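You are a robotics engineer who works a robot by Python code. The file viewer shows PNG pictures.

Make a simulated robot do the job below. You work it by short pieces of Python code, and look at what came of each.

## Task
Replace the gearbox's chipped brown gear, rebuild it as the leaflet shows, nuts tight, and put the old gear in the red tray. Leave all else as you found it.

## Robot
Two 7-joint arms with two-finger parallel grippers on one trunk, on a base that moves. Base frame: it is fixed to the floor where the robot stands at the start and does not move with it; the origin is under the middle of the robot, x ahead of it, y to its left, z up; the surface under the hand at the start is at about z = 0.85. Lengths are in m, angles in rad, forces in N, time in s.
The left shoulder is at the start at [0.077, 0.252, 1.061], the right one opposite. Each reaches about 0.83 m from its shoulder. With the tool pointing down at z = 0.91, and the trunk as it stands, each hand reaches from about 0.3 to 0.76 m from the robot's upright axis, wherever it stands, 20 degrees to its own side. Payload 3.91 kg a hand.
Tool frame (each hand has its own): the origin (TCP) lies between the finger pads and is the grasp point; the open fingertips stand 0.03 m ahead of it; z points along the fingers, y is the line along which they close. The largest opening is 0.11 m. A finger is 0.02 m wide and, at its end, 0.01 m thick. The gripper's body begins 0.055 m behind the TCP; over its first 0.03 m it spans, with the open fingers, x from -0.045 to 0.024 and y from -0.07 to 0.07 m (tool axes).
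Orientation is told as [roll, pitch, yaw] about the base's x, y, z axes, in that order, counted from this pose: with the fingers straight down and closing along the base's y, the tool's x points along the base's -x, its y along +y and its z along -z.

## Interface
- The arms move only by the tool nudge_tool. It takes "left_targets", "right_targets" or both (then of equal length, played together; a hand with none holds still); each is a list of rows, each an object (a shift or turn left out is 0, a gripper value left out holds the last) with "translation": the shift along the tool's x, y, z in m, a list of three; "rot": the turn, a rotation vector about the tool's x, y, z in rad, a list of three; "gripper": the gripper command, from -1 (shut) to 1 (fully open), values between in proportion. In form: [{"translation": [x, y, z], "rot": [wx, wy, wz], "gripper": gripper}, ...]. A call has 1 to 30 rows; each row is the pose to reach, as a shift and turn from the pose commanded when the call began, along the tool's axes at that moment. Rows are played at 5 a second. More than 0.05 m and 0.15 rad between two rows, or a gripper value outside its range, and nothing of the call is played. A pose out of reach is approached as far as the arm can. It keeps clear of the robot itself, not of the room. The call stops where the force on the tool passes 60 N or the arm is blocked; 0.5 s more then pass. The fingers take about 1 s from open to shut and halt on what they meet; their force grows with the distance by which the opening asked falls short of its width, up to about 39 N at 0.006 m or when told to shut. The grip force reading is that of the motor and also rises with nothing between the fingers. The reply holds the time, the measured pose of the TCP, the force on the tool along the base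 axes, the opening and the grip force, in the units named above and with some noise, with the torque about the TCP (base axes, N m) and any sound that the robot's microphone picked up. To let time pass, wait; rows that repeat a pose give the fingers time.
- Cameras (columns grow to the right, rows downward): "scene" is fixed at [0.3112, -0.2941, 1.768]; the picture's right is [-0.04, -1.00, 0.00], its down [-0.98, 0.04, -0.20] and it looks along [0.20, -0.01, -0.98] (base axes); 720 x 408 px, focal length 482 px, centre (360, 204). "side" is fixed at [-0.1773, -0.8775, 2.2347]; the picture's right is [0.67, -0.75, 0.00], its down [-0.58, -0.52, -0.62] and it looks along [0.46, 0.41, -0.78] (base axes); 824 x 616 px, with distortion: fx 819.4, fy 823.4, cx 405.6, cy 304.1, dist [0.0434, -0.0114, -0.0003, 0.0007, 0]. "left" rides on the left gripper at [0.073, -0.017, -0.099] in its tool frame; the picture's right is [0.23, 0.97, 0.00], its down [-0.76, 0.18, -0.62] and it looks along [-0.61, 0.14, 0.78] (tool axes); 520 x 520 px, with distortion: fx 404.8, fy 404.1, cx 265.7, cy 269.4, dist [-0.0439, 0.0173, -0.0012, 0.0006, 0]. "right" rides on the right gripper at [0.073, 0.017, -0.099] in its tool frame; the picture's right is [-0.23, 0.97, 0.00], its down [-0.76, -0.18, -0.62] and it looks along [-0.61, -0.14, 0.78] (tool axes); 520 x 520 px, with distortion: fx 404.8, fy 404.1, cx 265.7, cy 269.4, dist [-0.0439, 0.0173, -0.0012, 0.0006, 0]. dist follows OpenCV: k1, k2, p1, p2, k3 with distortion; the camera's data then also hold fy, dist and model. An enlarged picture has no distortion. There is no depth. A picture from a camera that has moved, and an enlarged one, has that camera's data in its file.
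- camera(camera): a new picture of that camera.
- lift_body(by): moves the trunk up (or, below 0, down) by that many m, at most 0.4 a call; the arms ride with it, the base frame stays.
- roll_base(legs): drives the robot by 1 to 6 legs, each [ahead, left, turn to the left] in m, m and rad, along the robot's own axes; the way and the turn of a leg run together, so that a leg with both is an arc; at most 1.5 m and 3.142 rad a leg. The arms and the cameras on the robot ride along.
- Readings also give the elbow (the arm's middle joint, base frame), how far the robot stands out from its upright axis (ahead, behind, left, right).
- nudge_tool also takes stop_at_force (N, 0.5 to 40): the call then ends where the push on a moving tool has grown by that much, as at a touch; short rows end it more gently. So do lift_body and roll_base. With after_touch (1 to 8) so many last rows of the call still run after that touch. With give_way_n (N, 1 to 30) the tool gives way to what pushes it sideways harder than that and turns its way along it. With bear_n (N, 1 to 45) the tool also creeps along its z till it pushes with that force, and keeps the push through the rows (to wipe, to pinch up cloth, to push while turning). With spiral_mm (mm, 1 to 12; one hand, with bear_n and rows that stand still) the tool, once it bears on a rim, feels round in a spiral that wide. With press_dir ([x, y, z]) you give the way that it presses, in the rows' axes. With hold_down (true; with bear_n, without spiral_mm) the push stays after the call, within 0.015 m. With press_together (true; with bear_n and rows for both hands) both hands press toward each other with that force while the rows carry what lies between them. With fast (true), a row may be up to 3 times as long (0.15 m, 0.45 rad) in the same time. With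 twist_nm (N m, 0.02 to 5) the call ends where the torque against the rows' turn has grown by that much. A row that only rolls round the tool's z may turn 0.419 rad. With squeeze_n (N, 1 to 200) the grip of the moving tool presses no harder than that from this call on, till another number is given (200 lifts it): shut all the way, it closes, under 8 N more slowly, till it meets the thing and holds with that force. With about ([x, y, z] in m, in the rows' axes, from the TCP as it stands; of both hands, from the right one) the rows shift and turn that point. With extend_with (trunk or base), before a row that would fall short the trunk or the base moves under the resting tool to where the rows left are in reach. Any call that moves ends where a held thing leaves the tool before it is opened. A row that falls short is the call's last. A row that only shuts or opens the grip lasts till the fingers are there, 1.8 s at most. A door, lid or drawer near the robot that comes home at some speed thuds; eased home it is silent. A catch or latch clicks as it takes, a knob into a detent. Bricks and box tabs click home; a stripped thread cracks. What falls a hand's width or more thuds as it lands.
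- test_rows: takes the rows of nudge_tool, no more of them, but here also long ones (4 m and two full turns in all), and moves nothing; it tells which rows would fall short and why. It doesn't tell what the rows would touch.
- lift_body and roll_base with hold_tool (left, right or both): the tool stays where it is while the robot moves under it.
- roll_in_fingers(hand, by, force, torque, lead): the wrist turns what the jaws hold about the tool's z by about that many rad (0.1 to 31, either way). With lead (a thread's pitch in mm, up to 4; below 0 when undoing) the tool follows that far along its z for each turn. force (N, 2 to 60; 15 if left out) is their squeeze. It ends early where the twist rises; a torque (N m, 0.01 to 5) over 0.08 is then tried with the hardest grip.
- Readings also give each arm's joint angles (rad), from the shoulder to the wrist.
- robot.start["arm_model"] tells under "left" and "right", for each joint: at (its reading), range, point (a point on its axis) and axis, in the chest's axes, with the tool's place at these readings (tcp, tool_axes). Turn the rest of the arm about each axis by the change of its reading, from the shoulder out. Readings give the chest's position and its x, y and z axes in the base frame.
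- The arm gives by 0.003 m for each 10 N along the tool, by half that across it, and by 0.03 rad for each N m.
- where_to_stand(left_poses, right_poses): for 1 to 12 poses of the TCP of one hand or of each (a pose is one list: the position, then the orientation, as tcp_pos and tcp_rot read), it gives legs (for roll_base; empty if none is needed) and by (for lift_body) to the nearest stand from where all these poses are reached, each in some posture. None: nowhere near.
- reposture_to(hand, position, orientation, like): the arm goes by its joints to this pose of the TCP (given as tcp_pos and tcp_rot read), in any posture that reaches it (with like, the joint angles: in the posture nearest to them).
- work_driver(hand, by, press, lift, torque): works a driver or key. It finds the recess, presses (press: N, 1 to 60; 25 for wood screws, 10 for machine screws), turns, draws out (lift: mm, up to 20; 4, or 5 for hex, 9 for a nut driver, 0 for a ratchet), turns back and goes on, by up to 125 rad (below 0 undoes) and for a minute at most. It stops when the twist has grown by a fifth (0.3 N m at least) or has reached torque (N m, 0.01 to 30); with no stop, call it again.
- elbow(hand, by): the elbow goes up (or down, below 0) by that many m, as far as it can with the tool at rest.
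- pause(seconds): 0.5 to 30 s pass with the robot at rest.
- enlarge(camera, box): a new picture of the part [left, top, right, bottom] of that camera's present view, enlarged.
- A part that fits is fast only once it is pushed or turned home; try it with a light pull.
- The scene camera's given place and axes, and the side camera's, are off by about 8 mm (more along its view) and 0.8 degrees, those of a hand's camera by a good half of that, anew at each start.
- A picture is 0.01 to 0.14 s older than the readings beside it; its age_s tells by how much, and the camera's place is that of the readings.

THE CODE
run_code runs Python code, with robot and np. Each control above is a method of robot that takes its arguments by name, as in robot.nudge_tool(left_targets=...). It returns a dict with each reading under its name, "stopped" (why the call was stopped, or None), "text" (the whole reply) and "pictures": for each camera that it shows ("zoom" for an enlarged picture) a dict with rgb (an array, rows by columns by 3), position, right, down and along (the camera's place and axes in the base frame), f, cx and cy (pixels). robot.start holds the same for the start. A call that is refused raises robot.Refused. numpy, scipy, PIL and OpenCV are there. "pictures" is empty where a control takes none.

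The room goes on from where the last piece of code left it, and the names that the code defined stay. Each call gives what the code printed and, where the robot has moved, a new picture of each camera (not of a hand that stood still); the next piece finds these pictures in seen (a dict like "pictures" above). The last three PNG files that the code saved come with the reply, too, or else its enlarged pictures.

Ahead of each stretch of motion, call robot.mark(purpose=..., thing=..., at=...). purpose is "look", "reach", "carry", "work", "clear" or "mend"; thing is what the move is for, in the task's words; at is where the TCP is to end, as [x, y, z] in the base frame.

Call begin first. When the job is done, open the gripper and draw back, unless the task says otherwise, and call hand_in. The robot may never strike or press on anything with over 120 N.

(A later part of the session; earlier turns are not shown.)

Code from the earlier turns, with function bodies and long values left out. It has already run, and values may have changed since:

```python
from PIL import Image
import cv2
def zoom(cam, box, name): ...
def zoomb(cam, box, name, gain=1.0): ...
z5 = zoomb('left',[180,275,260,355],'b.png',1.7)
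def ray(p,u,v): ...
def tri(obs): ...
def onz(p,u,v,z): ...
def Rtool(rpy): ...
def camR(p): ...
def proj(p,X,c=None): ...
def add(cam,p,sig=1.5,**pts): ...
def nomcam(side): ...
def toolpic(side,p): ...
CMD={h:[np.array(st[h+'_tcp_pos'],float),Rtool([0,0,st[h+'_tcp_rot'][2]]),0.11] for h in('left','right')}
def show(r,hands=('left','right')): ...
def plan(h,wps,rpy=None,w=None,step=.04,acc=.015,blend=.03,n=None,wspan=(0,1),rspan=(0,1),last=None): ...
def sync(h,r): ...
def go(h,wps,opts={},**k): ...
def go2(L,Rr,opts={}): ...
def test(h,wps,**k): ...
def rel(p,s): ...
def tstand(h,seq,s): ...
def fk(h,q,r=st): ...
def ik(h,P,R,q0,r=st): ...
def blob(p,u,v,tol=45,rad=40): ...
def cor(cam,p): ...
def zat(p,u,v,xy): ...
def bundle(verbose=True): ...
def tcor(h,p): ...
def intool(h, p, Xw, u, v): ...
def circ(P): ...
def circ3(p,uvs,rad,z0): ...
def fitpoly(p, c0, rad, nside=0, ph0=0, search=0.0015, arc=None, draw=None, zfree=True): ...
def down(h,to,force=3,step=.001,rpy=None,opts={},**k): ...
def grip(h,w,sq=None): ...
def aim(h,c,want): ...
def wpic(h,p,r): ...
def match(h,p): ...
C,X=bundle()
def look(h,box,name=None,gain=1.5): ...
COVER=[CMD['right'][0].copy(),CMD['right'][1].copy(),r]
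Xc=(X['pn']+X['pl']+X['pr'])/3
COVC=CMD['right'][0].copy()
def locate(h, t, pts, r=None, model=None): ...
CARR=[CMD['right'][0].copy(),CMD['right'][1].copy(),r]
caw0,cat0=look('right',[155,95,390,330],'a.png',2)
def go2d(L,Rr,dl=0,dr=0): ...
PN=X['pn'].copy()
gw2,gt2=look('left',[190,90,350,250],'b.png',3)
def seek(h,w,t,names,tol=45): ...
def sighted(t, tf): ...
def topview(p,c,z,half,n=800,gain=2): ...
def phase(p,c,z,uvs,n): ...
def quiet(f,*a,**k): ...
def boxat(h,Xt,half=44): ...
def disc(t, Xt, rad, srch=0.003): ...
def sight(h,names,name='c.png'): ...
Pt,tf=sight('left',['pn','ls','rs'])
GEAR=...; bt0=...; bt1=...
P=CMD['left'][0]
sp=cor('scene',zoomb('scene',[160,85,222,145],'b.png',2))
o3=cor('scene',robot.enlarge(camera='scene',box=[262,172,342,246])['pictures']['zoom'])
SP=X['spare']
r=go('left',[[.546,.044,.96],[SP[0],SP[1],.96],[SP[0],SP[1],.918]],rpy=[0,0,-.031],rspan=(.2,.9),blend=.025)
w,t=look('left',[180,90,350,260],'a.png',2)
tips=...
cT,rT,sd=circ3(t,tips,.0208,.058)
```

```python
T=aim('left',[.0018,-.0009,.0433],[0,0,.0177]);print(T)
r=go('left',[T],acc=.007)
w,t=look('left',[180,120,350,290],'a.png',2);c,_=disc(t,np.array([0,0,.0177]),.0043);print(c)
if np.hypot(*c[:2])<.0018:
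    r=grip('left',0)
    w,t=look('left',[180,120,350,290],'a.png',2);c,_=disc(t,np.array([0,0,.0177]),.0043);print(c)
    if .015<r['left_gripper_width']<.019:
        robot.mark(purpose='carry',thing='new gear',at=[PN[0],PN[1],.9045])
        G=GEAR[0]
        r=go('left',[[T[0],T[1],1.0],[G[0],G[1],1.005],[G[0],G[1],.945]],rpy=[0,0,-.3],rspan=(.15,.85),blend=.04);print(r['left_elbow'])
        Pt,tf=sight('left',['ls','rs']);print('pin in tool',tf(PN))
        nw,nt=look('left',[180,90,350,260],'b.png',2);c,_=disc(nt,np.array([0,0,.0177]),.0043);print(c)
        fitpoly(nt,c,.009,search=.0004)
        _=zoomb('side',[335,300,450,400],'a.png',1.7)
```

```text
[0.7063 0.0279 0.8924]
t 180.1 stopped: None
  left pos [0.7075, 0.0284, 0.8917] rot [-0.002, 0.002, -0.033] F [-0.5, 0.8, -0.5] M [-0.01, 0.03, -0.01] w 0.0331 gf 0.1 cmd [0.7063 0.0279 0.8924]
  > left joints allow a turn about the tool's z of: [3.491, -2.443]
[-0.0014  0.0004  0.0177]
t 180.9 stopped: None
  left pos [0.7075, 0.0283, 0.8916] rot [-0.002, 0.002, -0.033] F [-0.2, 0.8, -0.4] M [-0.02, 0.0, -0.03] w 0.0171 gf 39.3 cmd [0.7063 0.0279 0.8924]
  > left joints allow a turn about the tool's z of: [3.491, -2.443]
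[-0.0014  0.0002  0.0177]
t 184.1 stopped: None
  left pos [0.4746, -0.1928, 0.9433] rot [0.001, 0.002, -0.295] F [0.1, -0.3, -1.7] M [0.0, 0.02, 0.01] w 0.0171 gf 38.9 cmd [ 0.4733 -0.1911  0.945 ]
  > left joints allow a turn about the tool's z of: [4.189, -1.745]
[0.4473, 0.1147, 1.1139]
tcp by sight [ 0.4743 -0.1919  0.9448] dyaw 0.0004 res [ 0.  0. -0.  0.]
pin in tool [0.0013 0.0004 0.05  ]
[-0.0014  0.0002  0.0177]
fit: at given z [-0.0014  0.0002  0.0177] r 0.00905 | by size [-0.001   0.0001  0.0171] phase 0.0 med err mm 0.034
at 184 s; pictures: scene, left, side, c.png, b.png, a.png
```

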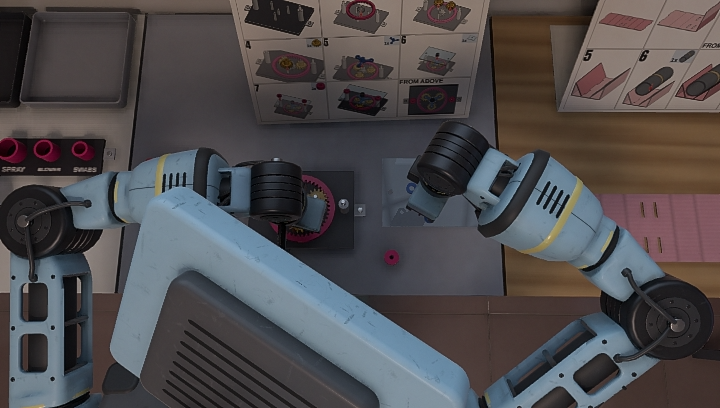

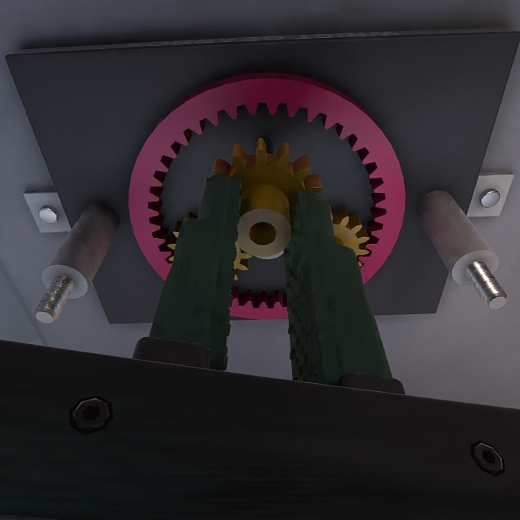

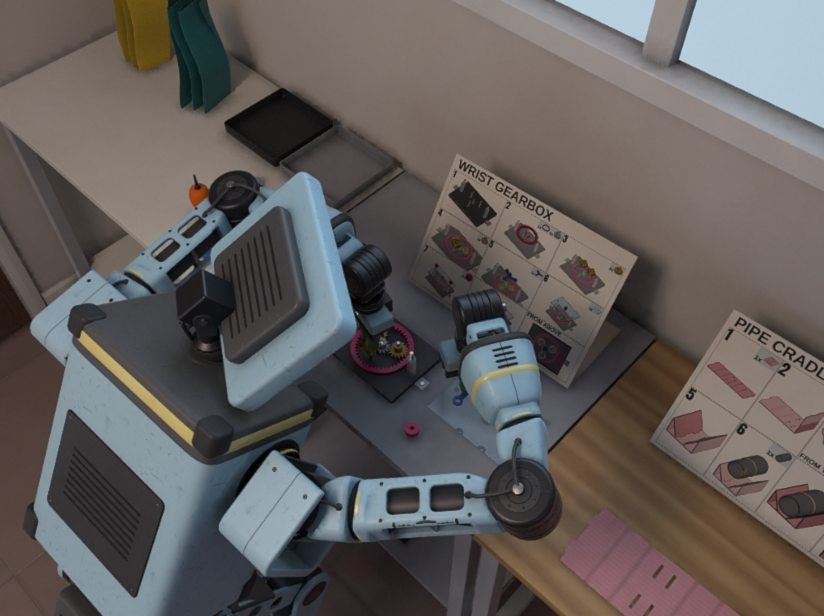

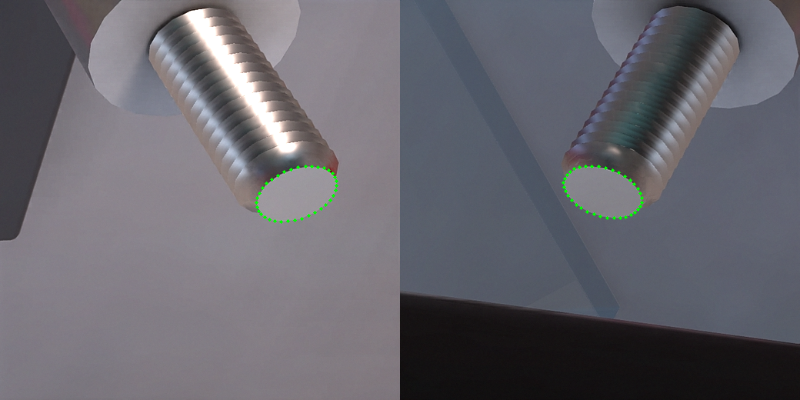

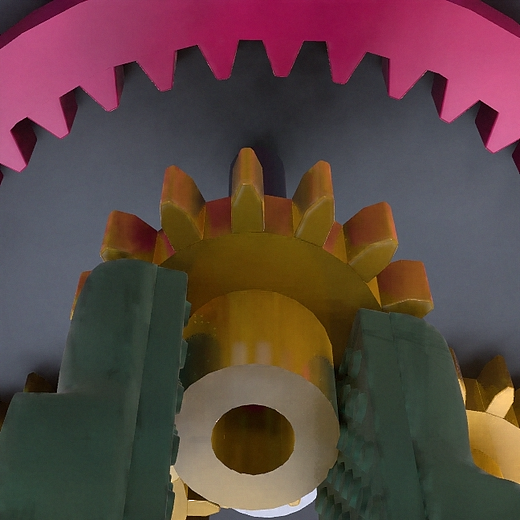

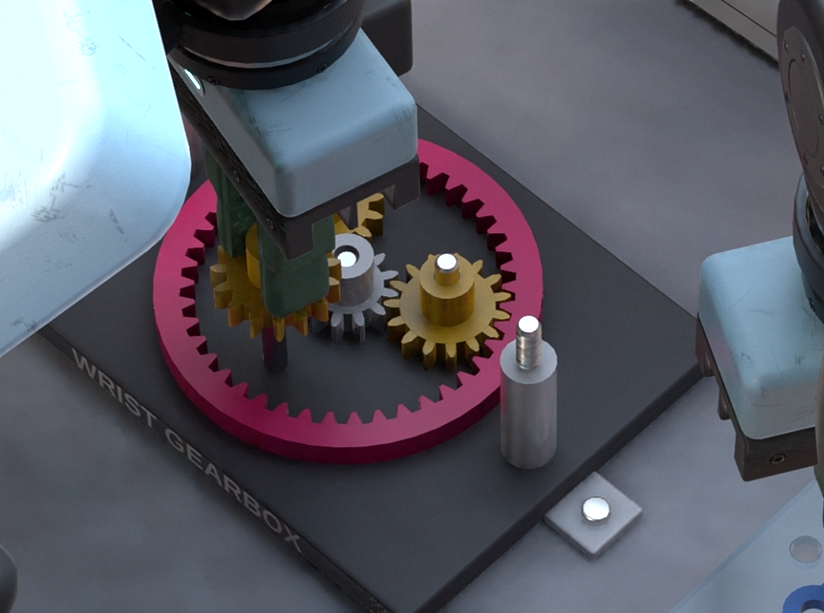

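```python
GA=np.array([-.0013,.0002])
T=aim('left',tf(PN),[GA[0],GA[1],.0465]);print(T)
r=go('left',[T],acc=.002,step=.003)
Pt,tf=sight('left',['ls','rs']);e=tf(PN)[:2]-GA;print('pin in tool',tf(PN),e)
if np.linalg.norm(e)<.0009:
    T=aim('left',tf(PN),[GA[0],GA[1],.023]);print(T)
    r=down('left',T,force=4,step=.002)
    Pt,tf=sight('left',['ls','rs']) if r['stopped'] else (None,None)
nw,nt=look('left',[180,90,350,260],'b.png',2)
_=zoomb('side',[335,300,450,400],'a.png',1.7)
```

```text
[ 0.4708 -0.1901  0.9415]
t 184.7 stopped: None
  left pos [0.4727, -0.1908, 0.9416] rot [0.001, 0.002, -0.295] F [0.4, -0.2, -2.2] M [0.05, 0.01, 0.01] w 0.0171 gf 38.9 cmd [ 0.4708 -0.1901  0.9415]
  > left joints allow a turn about the tool's z of: [4.189, -1.745]
tcp by sight [ 0.4718 -0.1906  0.9418] dyaw 0.0006 res [ 0. -0. -0.  0.]
pin in tool [-0.0015 -0.0001  0.0469] [-0.0002 -0.0003]
[ 0.471  -0.1905  0.9176]
t 187.5 stopped: None
  left pos [0.4721, -0.1907, 0.9179] rot [0.001, 0.002, -0.295] F [-0.1, -0.2, -0.9] M [-0.01, 0.01, 0.0] w 0.0171 gf 39.1 cmd [ 0.471  -0.1905  0.9176]
  > left joints allow a turn about the tool's z of: [4.189, -1.745]
at 188 s; pictures: scene, left, side, c.png, b.png, a.png
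```

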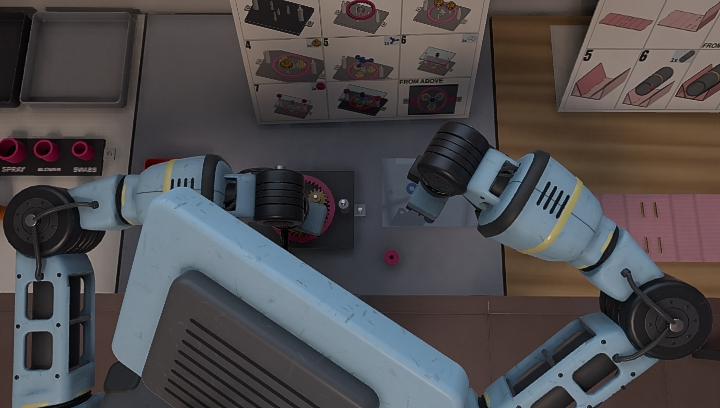

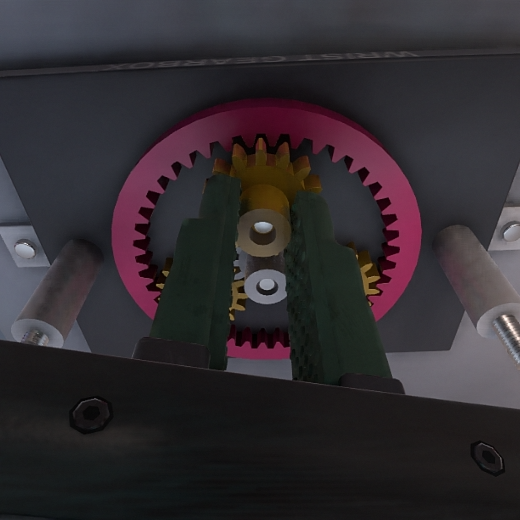

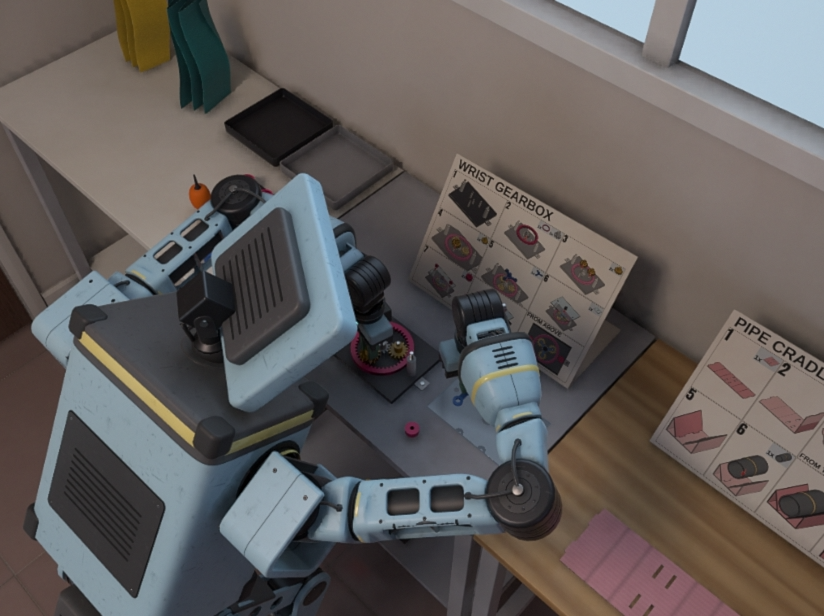

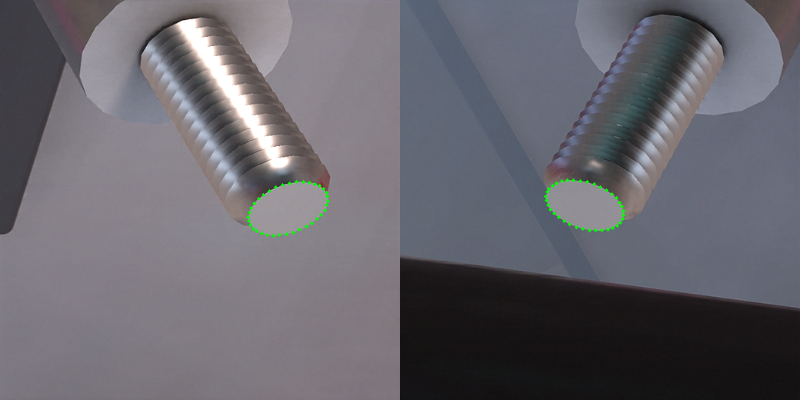

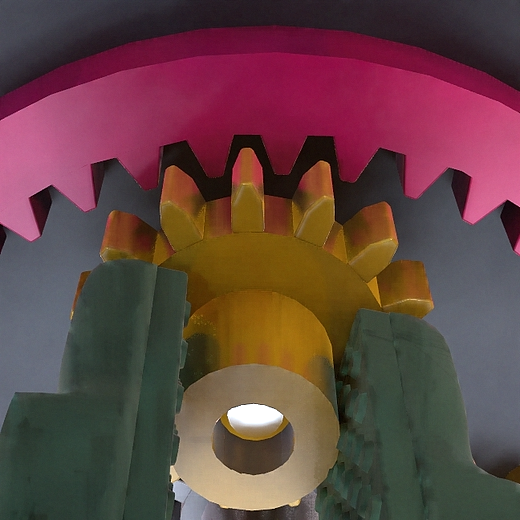

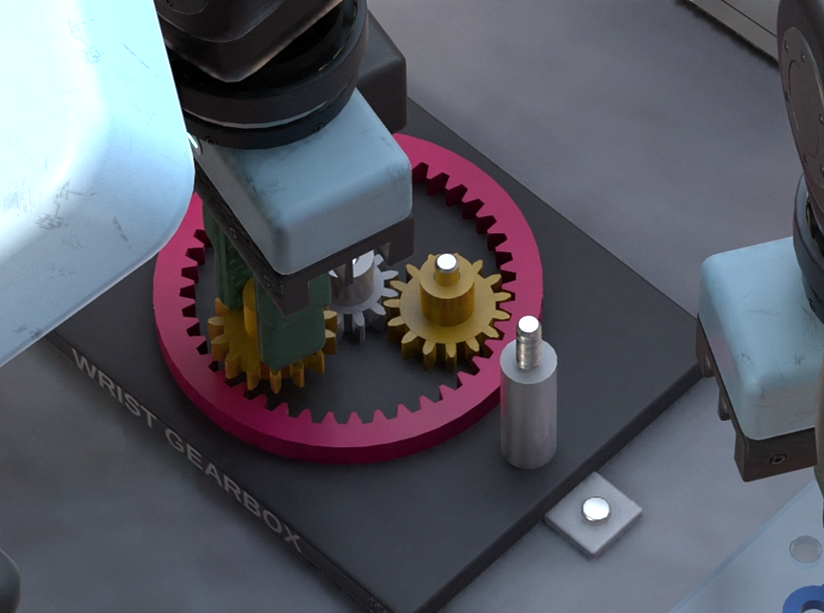

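```python
robot.mark(purpose='work',thing='new gear',at=[.471,-.1905,.9042])
r=down('left',[CMD['left'][0][0],CMD['left'][0][1],.9005],force=6,step=.0015);print(r['left_elbow'])
nw,nt=look('left',[180,120,350,290],'b.png',2)
_=zoomb('side',[335,300,450,400],'a.png',1.7)
c,_=disc(nt,np.array([GA[0],GA[1],.0092]),.003);print('pin top',c, 'on axis z',zat(nt,*proj(nt,c)[0],GA))
c0,_=disc(bt0,np.array([.0005,0,.0092]),.003);print('old: pin top',c0,zat(bt0,*proj(bt0,c0)[0],[.0004,.0001]))
fitpoly(nt,[GA[0],GA[1],.0177],.009,search=.0006)
```

```text
t 190.6 stopped: stopped in row 12 (left hand): the force on the tool changed by as much as was asked; the commanded pose now lies on the row's line, as far along as the tool got
  left pos [0.4727, -0.1913, 0.9032] rot [0.001, 0.0, -0.295] F [1.1, 0.4, 0.1] M [-0.05, -0.02, -0.01] w 0.0171 gf 39.5 cmd [ 0.4727 -0.1913  0.9032]
  > left joints allow a turn about the tool's z of: [4.189, -1.745]
  > stopped in row 12 (left hand): the force on the tool changed by as much as was asked; the commanded pose now lies on the row's line, as far along as the tool got
[0.4512, 0.1152, 1.0952]
pin top [-0.0013  0.0004  0.0092] on axis z [-0.0013  0.0004  0.0091]
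old: pin top [ 0.0008 -0.0002  0.0092] [ 0.0004 -0.0001  0.0099]
fit: at given z [-0.0014  0.0002  0.0177] r 0.00906 | by size [-0.001   0.0001  0.017 ] phase 0.0 med err mm 0.035
at 191 s; pictures: scene, left, side, b.png, a.png
```

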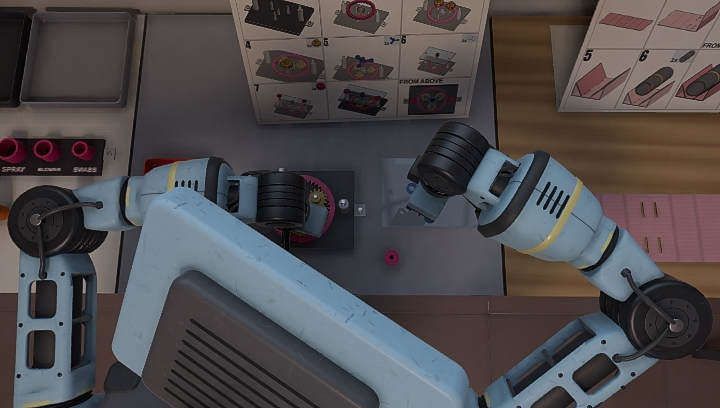

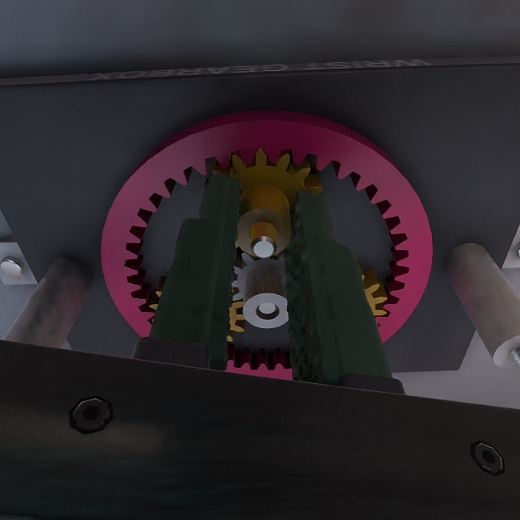

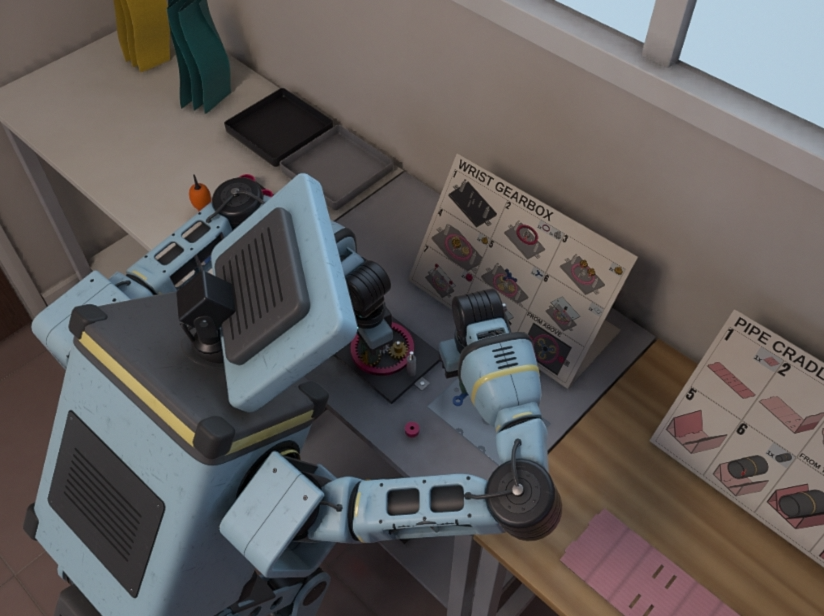

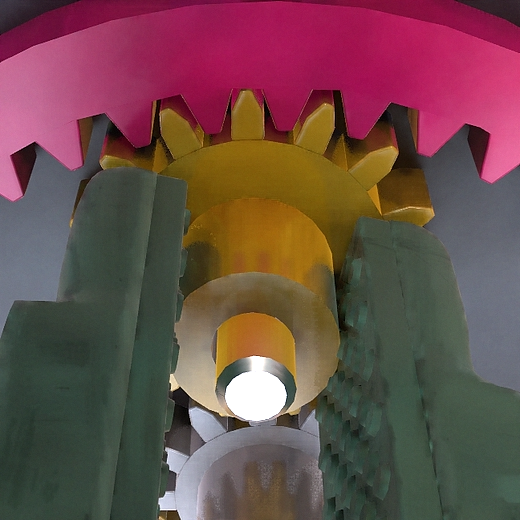

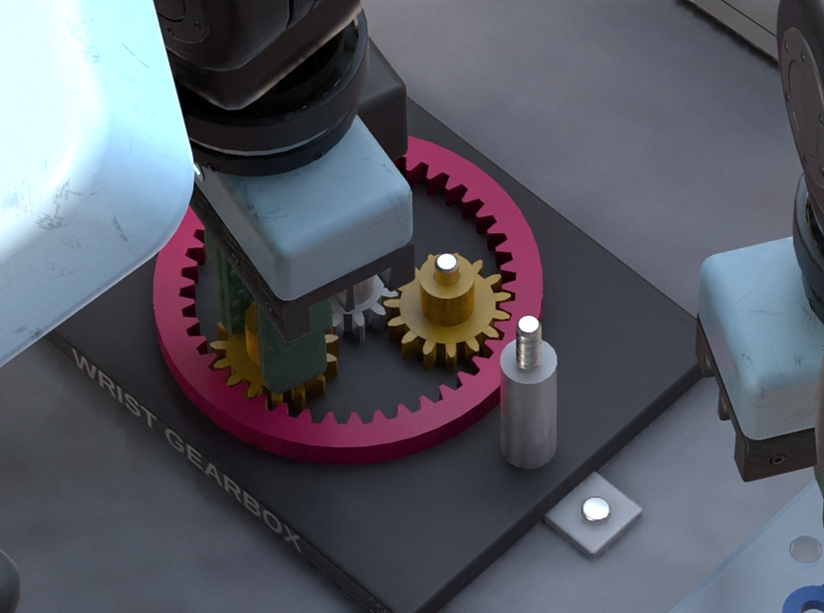

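```python
robot.mark(purpose='clear',thing='new gear',at=[.435,0,.98])
CMD['left'][0]=np.array([.4713,-.1907,.9032]);CMD['left'][1]=Rtool([0,0,-.3])
grip('left',.031)
robot.mark(purpose='carry',thing='blue carrier',at=CARR[0].tolist())
A=CARR[0]
r=go2d(dict(wps=[[.4713,-.1907,.985],[.435,0,.98]],w=.042,wspan=(.4,1)),dict(wps=[[A[0],A[1],.995],[A[0],A[1],.9375]],blend=.025),dr=5)
Pt,tf=sight('right',['rs'])
cw2,ct2=look('right',[155,95,390,330],'b.png',2)
_=zoomb('side',[335,300,450,400],'a.png',1.7)
```

```text
t 191.2 stopped: None
  left pos [0.4702, -0.1918, 0.9045] rot [0.001, 0.0, -0.295] F [-0.1, -0.2, -0.2] M [-0.01, -0.02, -0.01] w 0.0314 gf 0.1 cmd [ 0.4713 -0.1907  0.9032]
  > left joints allow a turn about the tool's z of: [4.189, -1.745]
every row is in reach 15 least gap 0.20388844591715077
t 194.5 stopped: None
  left pos [0.4364, -0.0003, 0.9822] rot [0.003, 0.004, -0.296] F [0.7, -0.7, 0.4] M [-0.01, -0.02, 0.02] w 0.0414 gf 0.1 cmd [0.435 0.    0.98 ]
  right pos [0.507, -0.1921, 0.9381] rot [0.002, 0.002, 1.006] F [0.2, -0.1, -0.8] M [0.02, -0.01, 0.02] w 0.0143 gf 39.2 cmd [ 0.5067 -0.1909  0.9375]
  > left joints allow a turn about the tool's z of: [4.189, -1.92]
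  > right joints allow a turn about the tool's z of: [2.967, -3.316]
[0.3821, 0.2953, 1.119] [0.4225, -0.4888, 1.1604]
tcp by sight [ 0.5066 -0.1929  0.9381] dyaw -0.0002 res [-0. -0.]
at 195 s; pictures: scene, right, left, side, c.png, b.png, a.png
```

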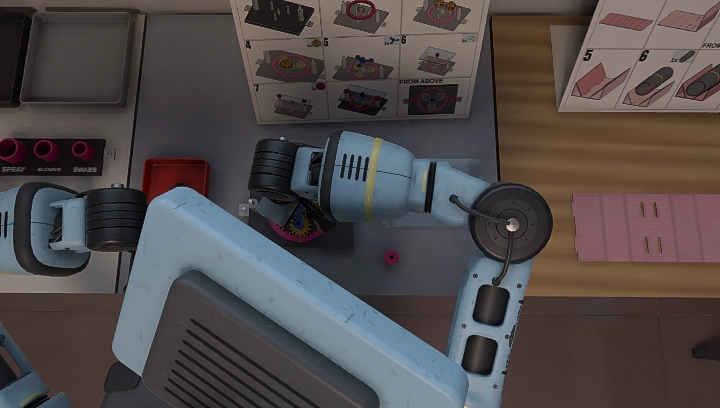

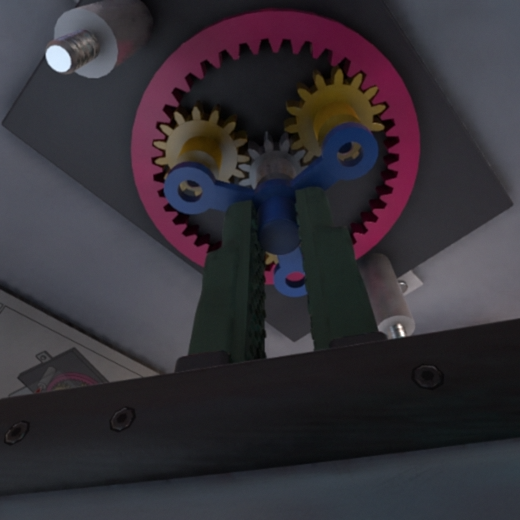

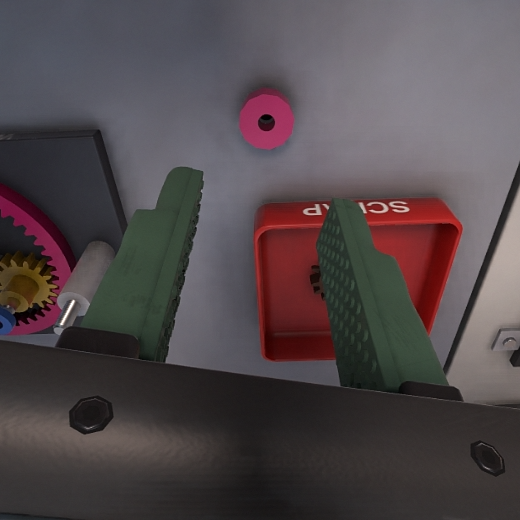

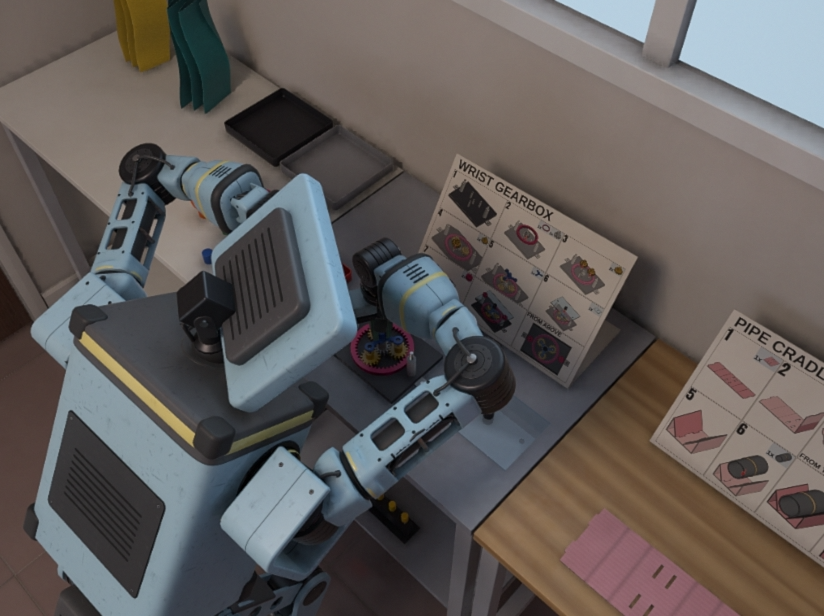

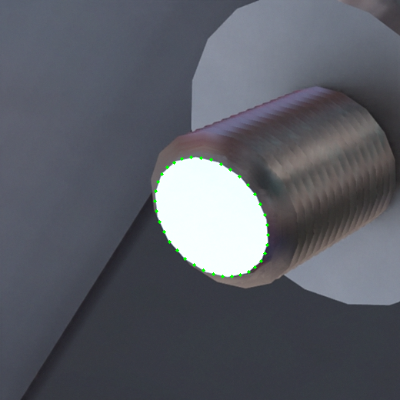

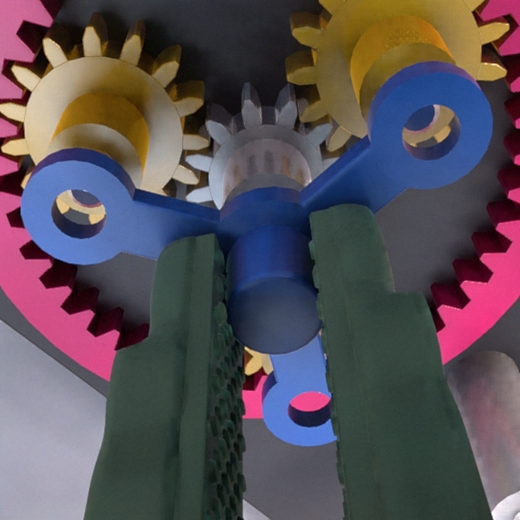

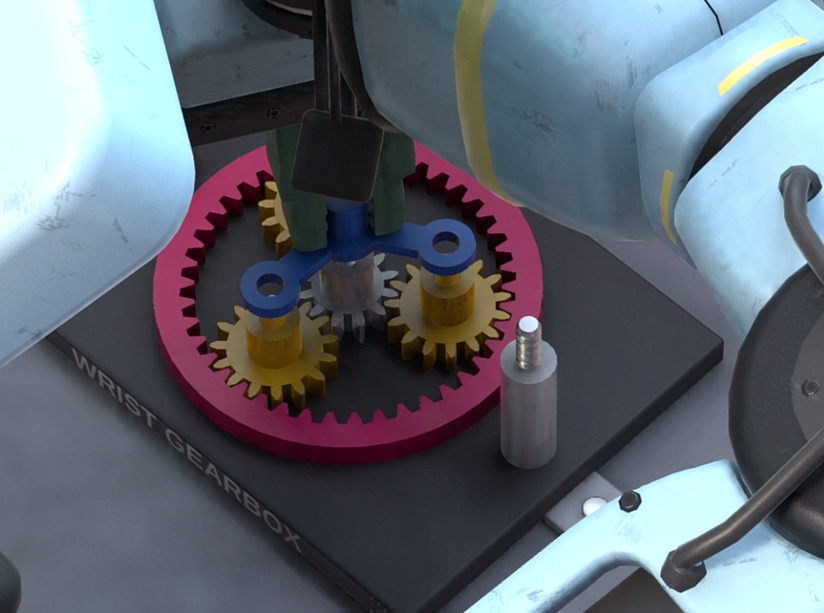

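```python
H=[];o=np.clip(ct2['rgb']*2.,0,255).astype(np.uint8);o=cv2.resize(o,(1040,1040))
for n,uv in dict(pr=(79,214),pn=(431,132),pl=(311,409)).items():
    c,_=fitpoly(ct2,onz(ct2,*uv,.0323),.0046,search=.0005,zfree=False);H.append(tf(X[n])-c);print(n,tf(X[n]),'pin-hole',H[-1])
    a=np.linspace(0,6.28,40)
    for u,v in proj(ct2,tf(X[n])+.003*np.c_[np.cos(a),np.sin(a),0*a]):cv2.circle(o,(int(2*u),int(2*v)),1,(0,255,0),-1)
Image.fromarray(o).save('a.png');print(np.mean(H,0))
print('at the grasp:');locate('right',cat0,dict(pr=blob(cat0,75,222),pn=(432,141.5),pl=blob(cat0,310,418)),r=CARR[2])
```

```text
fit: at given z [ 0.017  -0.0295  0.0323] r 0.00450 | by size [ 0.0157 -0.0304  0.0353] phase 0.0 med err mm 0.043
pr [ 0.0161 -0.0295  0.0433] pin-hole [-0.001 -0.     0.011]
fit: at given z [0.0176 0.0292 0.0323] r 0.00454 | by size [0.0168 0.0294 0.0342] phase 0.0 med err mm 0.037
pn [0.0163 0.0292 0.0434] pin-hole [-0.0013  0.      0.0111]
fit: at given z [-0.0336  0.0003  0.0323] r 0.00454 | by size [-0.0351  0.0002  0.0342] phase 0.0 med err mm 0.051
pl [-0.0347 -0.      0.0432] pin-hole [-0.0011 -0.0004  0.0109]
[-0.0011 -0.0001  0.011 ]
at the grasp:
blob (75, 222) -> 73.4 222.0 920
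blob (310, 418) -> 308.6 418.7 600
tcp by sight [ 0.5068 -0.1918  0.9245] dyaw -0.0036 res [ 0.2  0.1  0.1 -0.2 -0.4  0.1]
at 195 s; pictures: a.png
```

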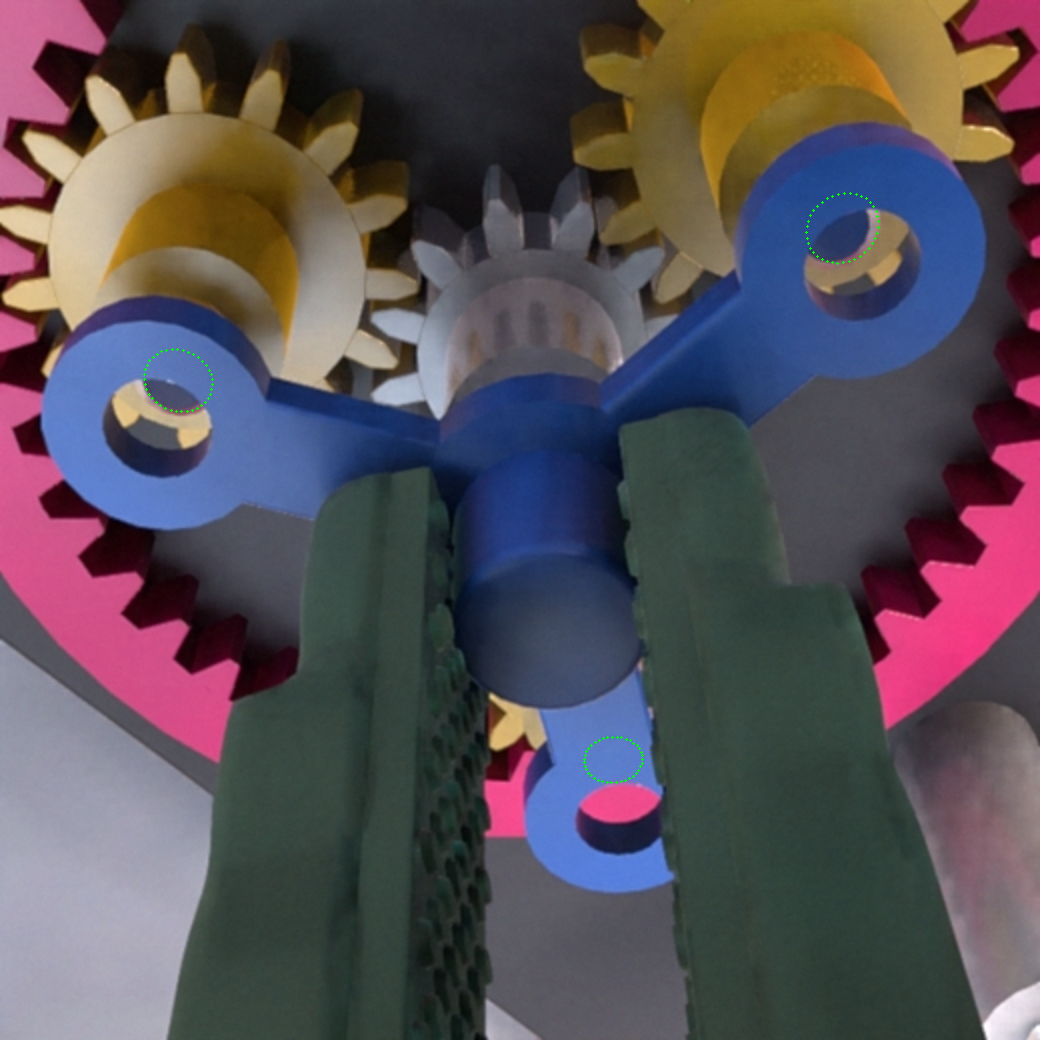

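```python
P=CMD['right'][0]+[.0005,.0009,0]
r=go('right',[[P[0],P[1],.9345],[P[0],P[1],.9205]],step=.0015,acc=.0015,last=.0015,blend=.001,opts=dict(stop_at_force=5))
PC=P.copy()
cw3,ct3=look('right',[155,95,390,330],'b.png',2)
_=zoomb('side',[335,300,450,400],'a.png',1.7)
Pt,tf=sight('right',['pr','pn','pl'])
```

```text
t 197.7 stopped: stopped in row 12 (right hand): the force on the tool changed by as much as was asked; the commanded pose now lies on the row's line, as far along as the tool got
  right pos [0.5068, -0.192, 0.9235] rot [0.0, 0.002, 1.006] F [0.1, -0.9, 0.3] M [0.01, -0.02, -0.04] w 0.0143 gf 39.0 cmd [ 0.5068 -0.192   0.9235]
  > right joints allow a turn about the tool's z of: [2.967, -3.316]
  > stopped in row 12 (right hand): the force on the tool changed by as much as was asked; the commanded pose now lies on the row's line, as far along as the tool got
tcp by sight [ 0.5067 -0.1919  0.9242] dyaw -0.0025 res [ 0.   0.3  0.2 -0.2 -0.4 -0.2]
at 198 s; pictures: scene, right, side, b.png, a.png, c.png
```

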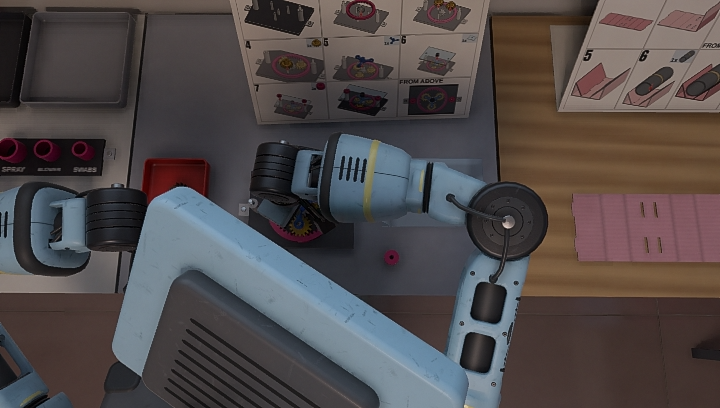

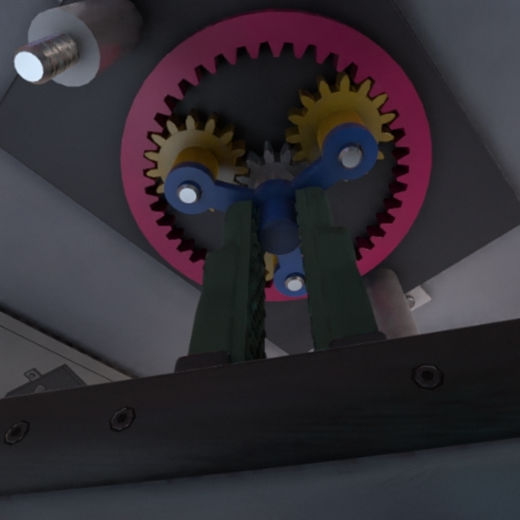

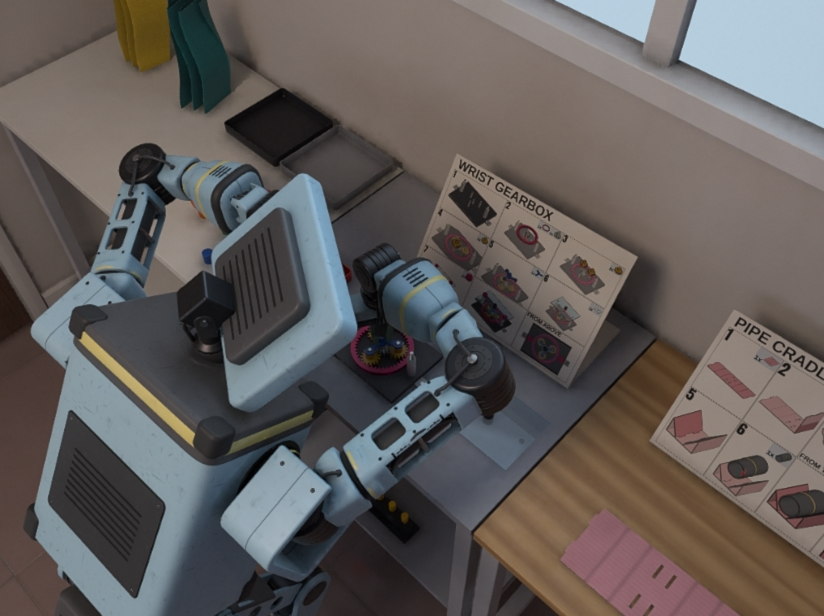

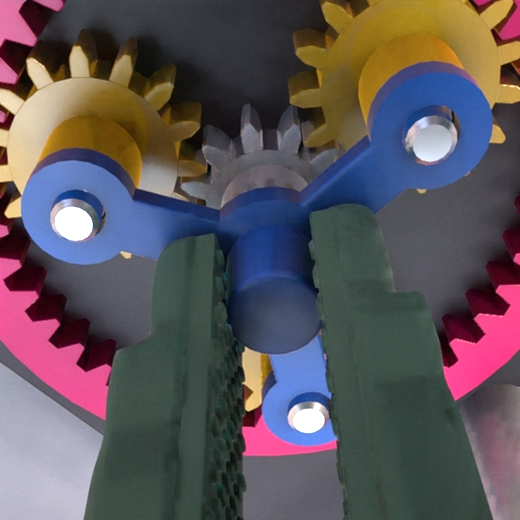

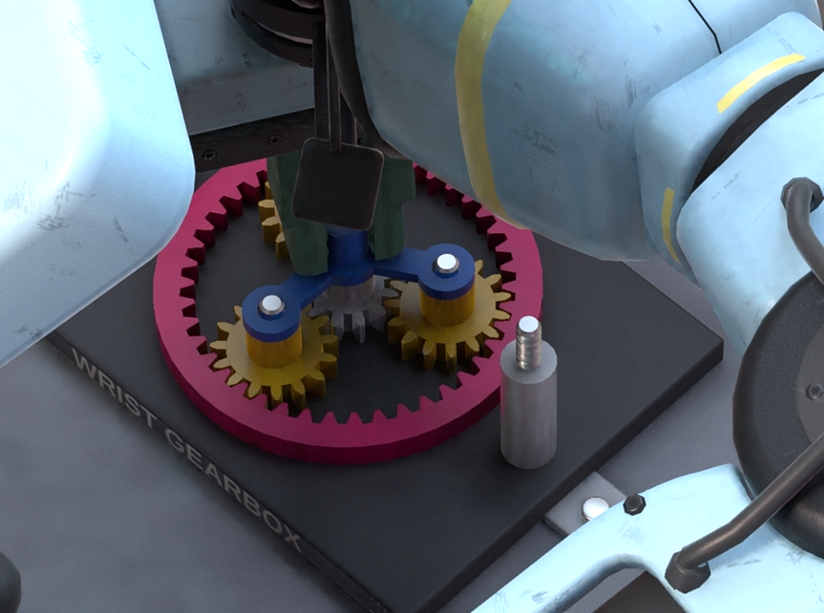

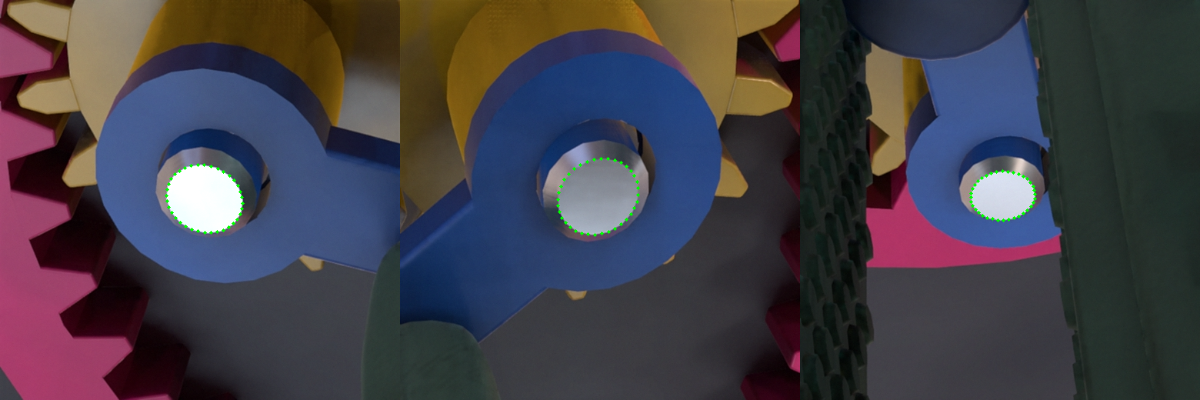

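```python
robot.mark(purpose='clear',thing='blue carrier',at=[.507,-.192,.985])
CMD['right'][0]=np.array([.507,-.191,.9236]);CMD['right'][1]=Rtool([0,0,1.007])
grip('right',.029)
robot.mark(purpose='reach',thing='cover knob',at=COVC.tolist())
r=go('right',[[.507,-.191,.99],[.5345,-.4455,.985],[.5345,-.4455,.91]],rpy=[0,0,.226],w=.04,rspan=(.15,.9),wspan=(.2,.6),blend=.03)
w,t=look('right',[190,110,370,290],'a.png',2)
c,_=disc(t,np.array([0,0,.037]),.0107);c,ph=fitpoly(t,c,.011,12,np.radians(15),search=.001,draw='a.png')
o4=cor('scene',zoomb('scene',[262,172,342,246],'c.png',2.0))
if np.hypot(*c[:2])<.004 and abs(c[2]-.037)<.004:
    r=go('right',[aim('right',c,[0,0,.0157])],acc=.007)
    w,t=look('right',[190,145,370,325],'b.png',2)
    c,ph=fitpoly(t,[0,0,.0157],.011,12,np.radians(15),search=.002,draw='b.png')
```

```text
t 198.2 stopped: None
  right pos [0.5068, -0.192, 0.9235] rot [0.0, 0.003, 1.006] F [0.5, 0.6, 0.3] M [-0.04, -0.04, 0.02] w 0.0296 gf 0.2 cmd [ 0.507  -0.191   0.9236]
  > right joints allow a turn about the tool's z of: [2.967, -3.316]
t 201.1 stopped: None
  right pos [0.5342, -0.4442, 0.9089] rot [-0.004, 0.007, 0.226] F [-0.2, -0.1, 0.0] M [-0.01, 0.01, -0.02] w 0.0404 gf 0.0 cmd [ 0.5345 -0.4455  0.91  ]
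  > right joints allow a turn about the tool's z of: [2.269, -3.665]
fit: at given z [-0.0017 -0.001   0.037 ] r 0.01122 | by size [-0.0002 -0.0007  0.0343] phase 15.2 med err mm 0.027
t 202.1 stopped: None
  right pos [0.5339, -0.4462, 0.8916] rot [-0.004, 0.007, 0.226] F [-0.3, 0.0, -0.1] M [0.03, -0.01, 0.0] w 0.0404 gf 0.1 cmd [ 0.5348 -0.4462  0.8914]
  > right joints allow a turn about the tool's z of: [2.269, -3.665]
fit: at given z [ 0.001  -0.0005  0.0157] r 0.01090 | by size [ 0.0002 -0.0006  0.0168] phase 15.2 med err mm 0.026
at 202 s; pictures: scene, right, side, a.png, c.png, b.png
```

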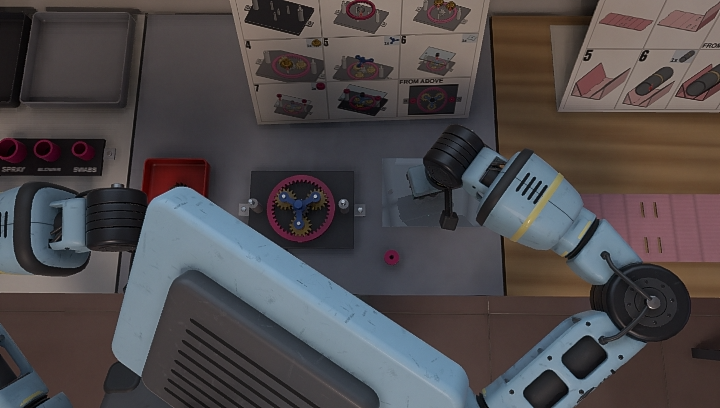

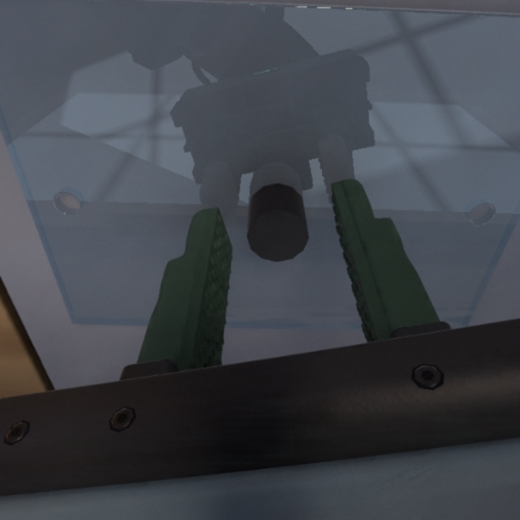

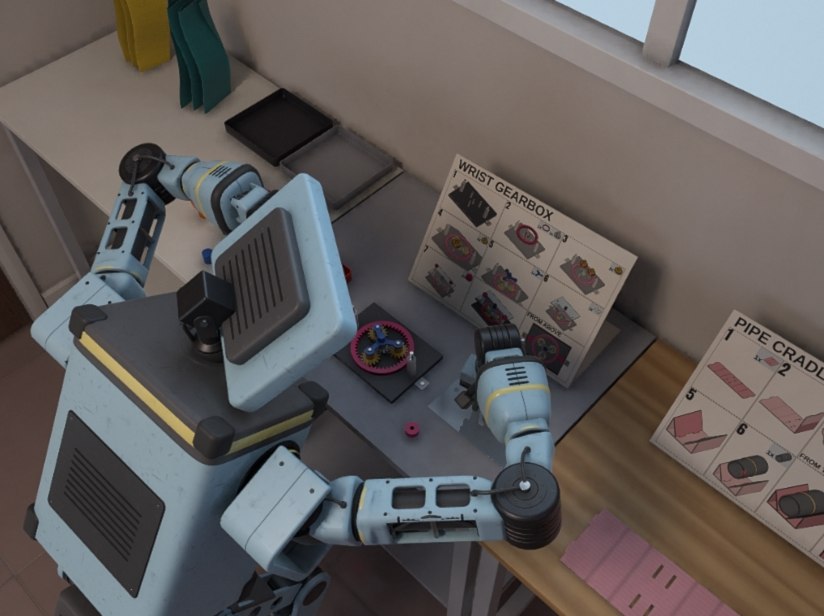

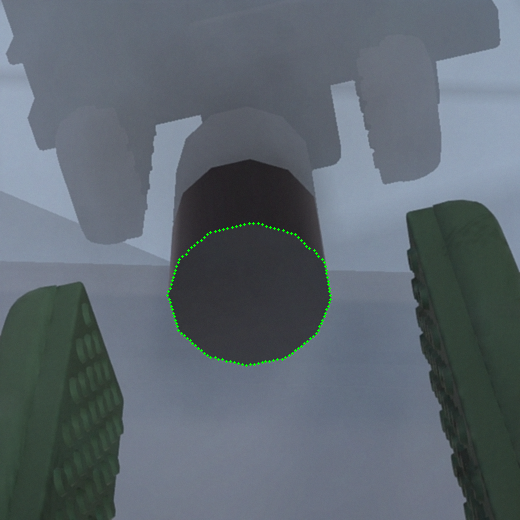

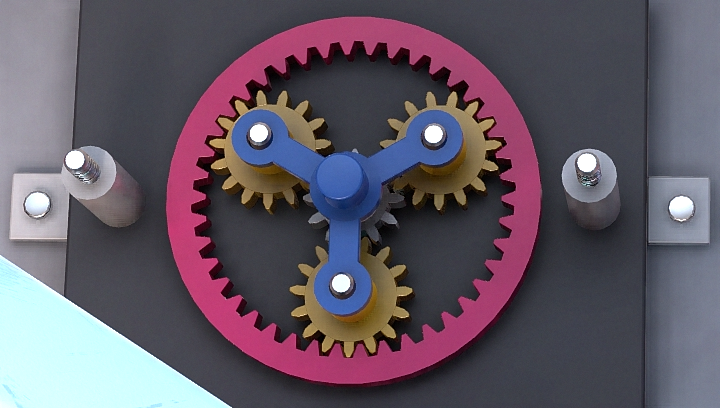

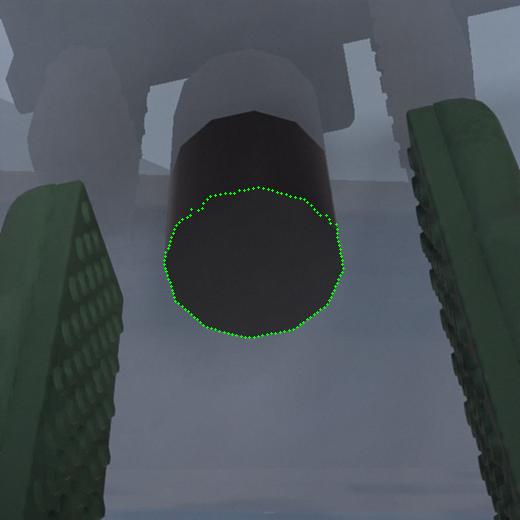

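```python
r=grip('right',0)
assert .019<r['right_gripper_width']<.023
A=COVER[0];P=CMD['right'][0]
robot.mark(purpose='carry',thing='cover',at=[A[0],A[1],.9505])
r=go('right',[[P[0],P[1],.997],[A[0],A[1],.997],[A[0],A[1],.9775]],blend=.02)
hRw2,hRt2=look('right',[20,130,140,250],'a.png');hLw2,hLt2=look('right',[400,135,520,255],'b.png')
Pt,tf=sight('right',['rs','ls']);print(tf(X['rs']),tf(X['ls']))
w,t=look('right',[190,145,370,325]);fitpoly(t,[0,0,.0165],.011,12,np.radians(15),search=.001)
```

```text
t 202.9 stopped: None
  right pos [0.5339, -0.4463, 0.8916] rot [-0.004, 0.007, 0.226] F [0.3, -1.2, 0.3] M [-0.01, -0.03, -0.03] w 0.0208 gf 38.8 cmd [ 0.5348 -0.4462  0.8914]
  > right joints allow a turn about the tool's z of: [2.269, -3.665]
t 205.7 stopped: None
  right pos [0.5062, -0.1916, 0.9784] rot [-0.002, 0.005, 0.226] F [0.3, -0.8, -1.7] M [0.01, -0.02, -0.03] w 0.0208 gf 39.2 cmd [ 0.5069 -0.1924  0.9775]
  > right joints allow a turn about the tool's z of: [2.094, -4.189]
tcp by sight [ 0.5063 -0.1925  0.9777] dyaw -0.0023 res [ 0. -0. -0.  0.]
[ 0.0203 -0.0792  0.0482] [-0.0221  0.0793  0.0476]
fit: at given z [0.0004 0.0002 0.0165] r 0.01097 | by size [0.0002 0.0001 0.0168] phase 14.5 med err mm 0.030
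at 206 s; pictures: scene, right, side, a.png, b.png, c.png
```

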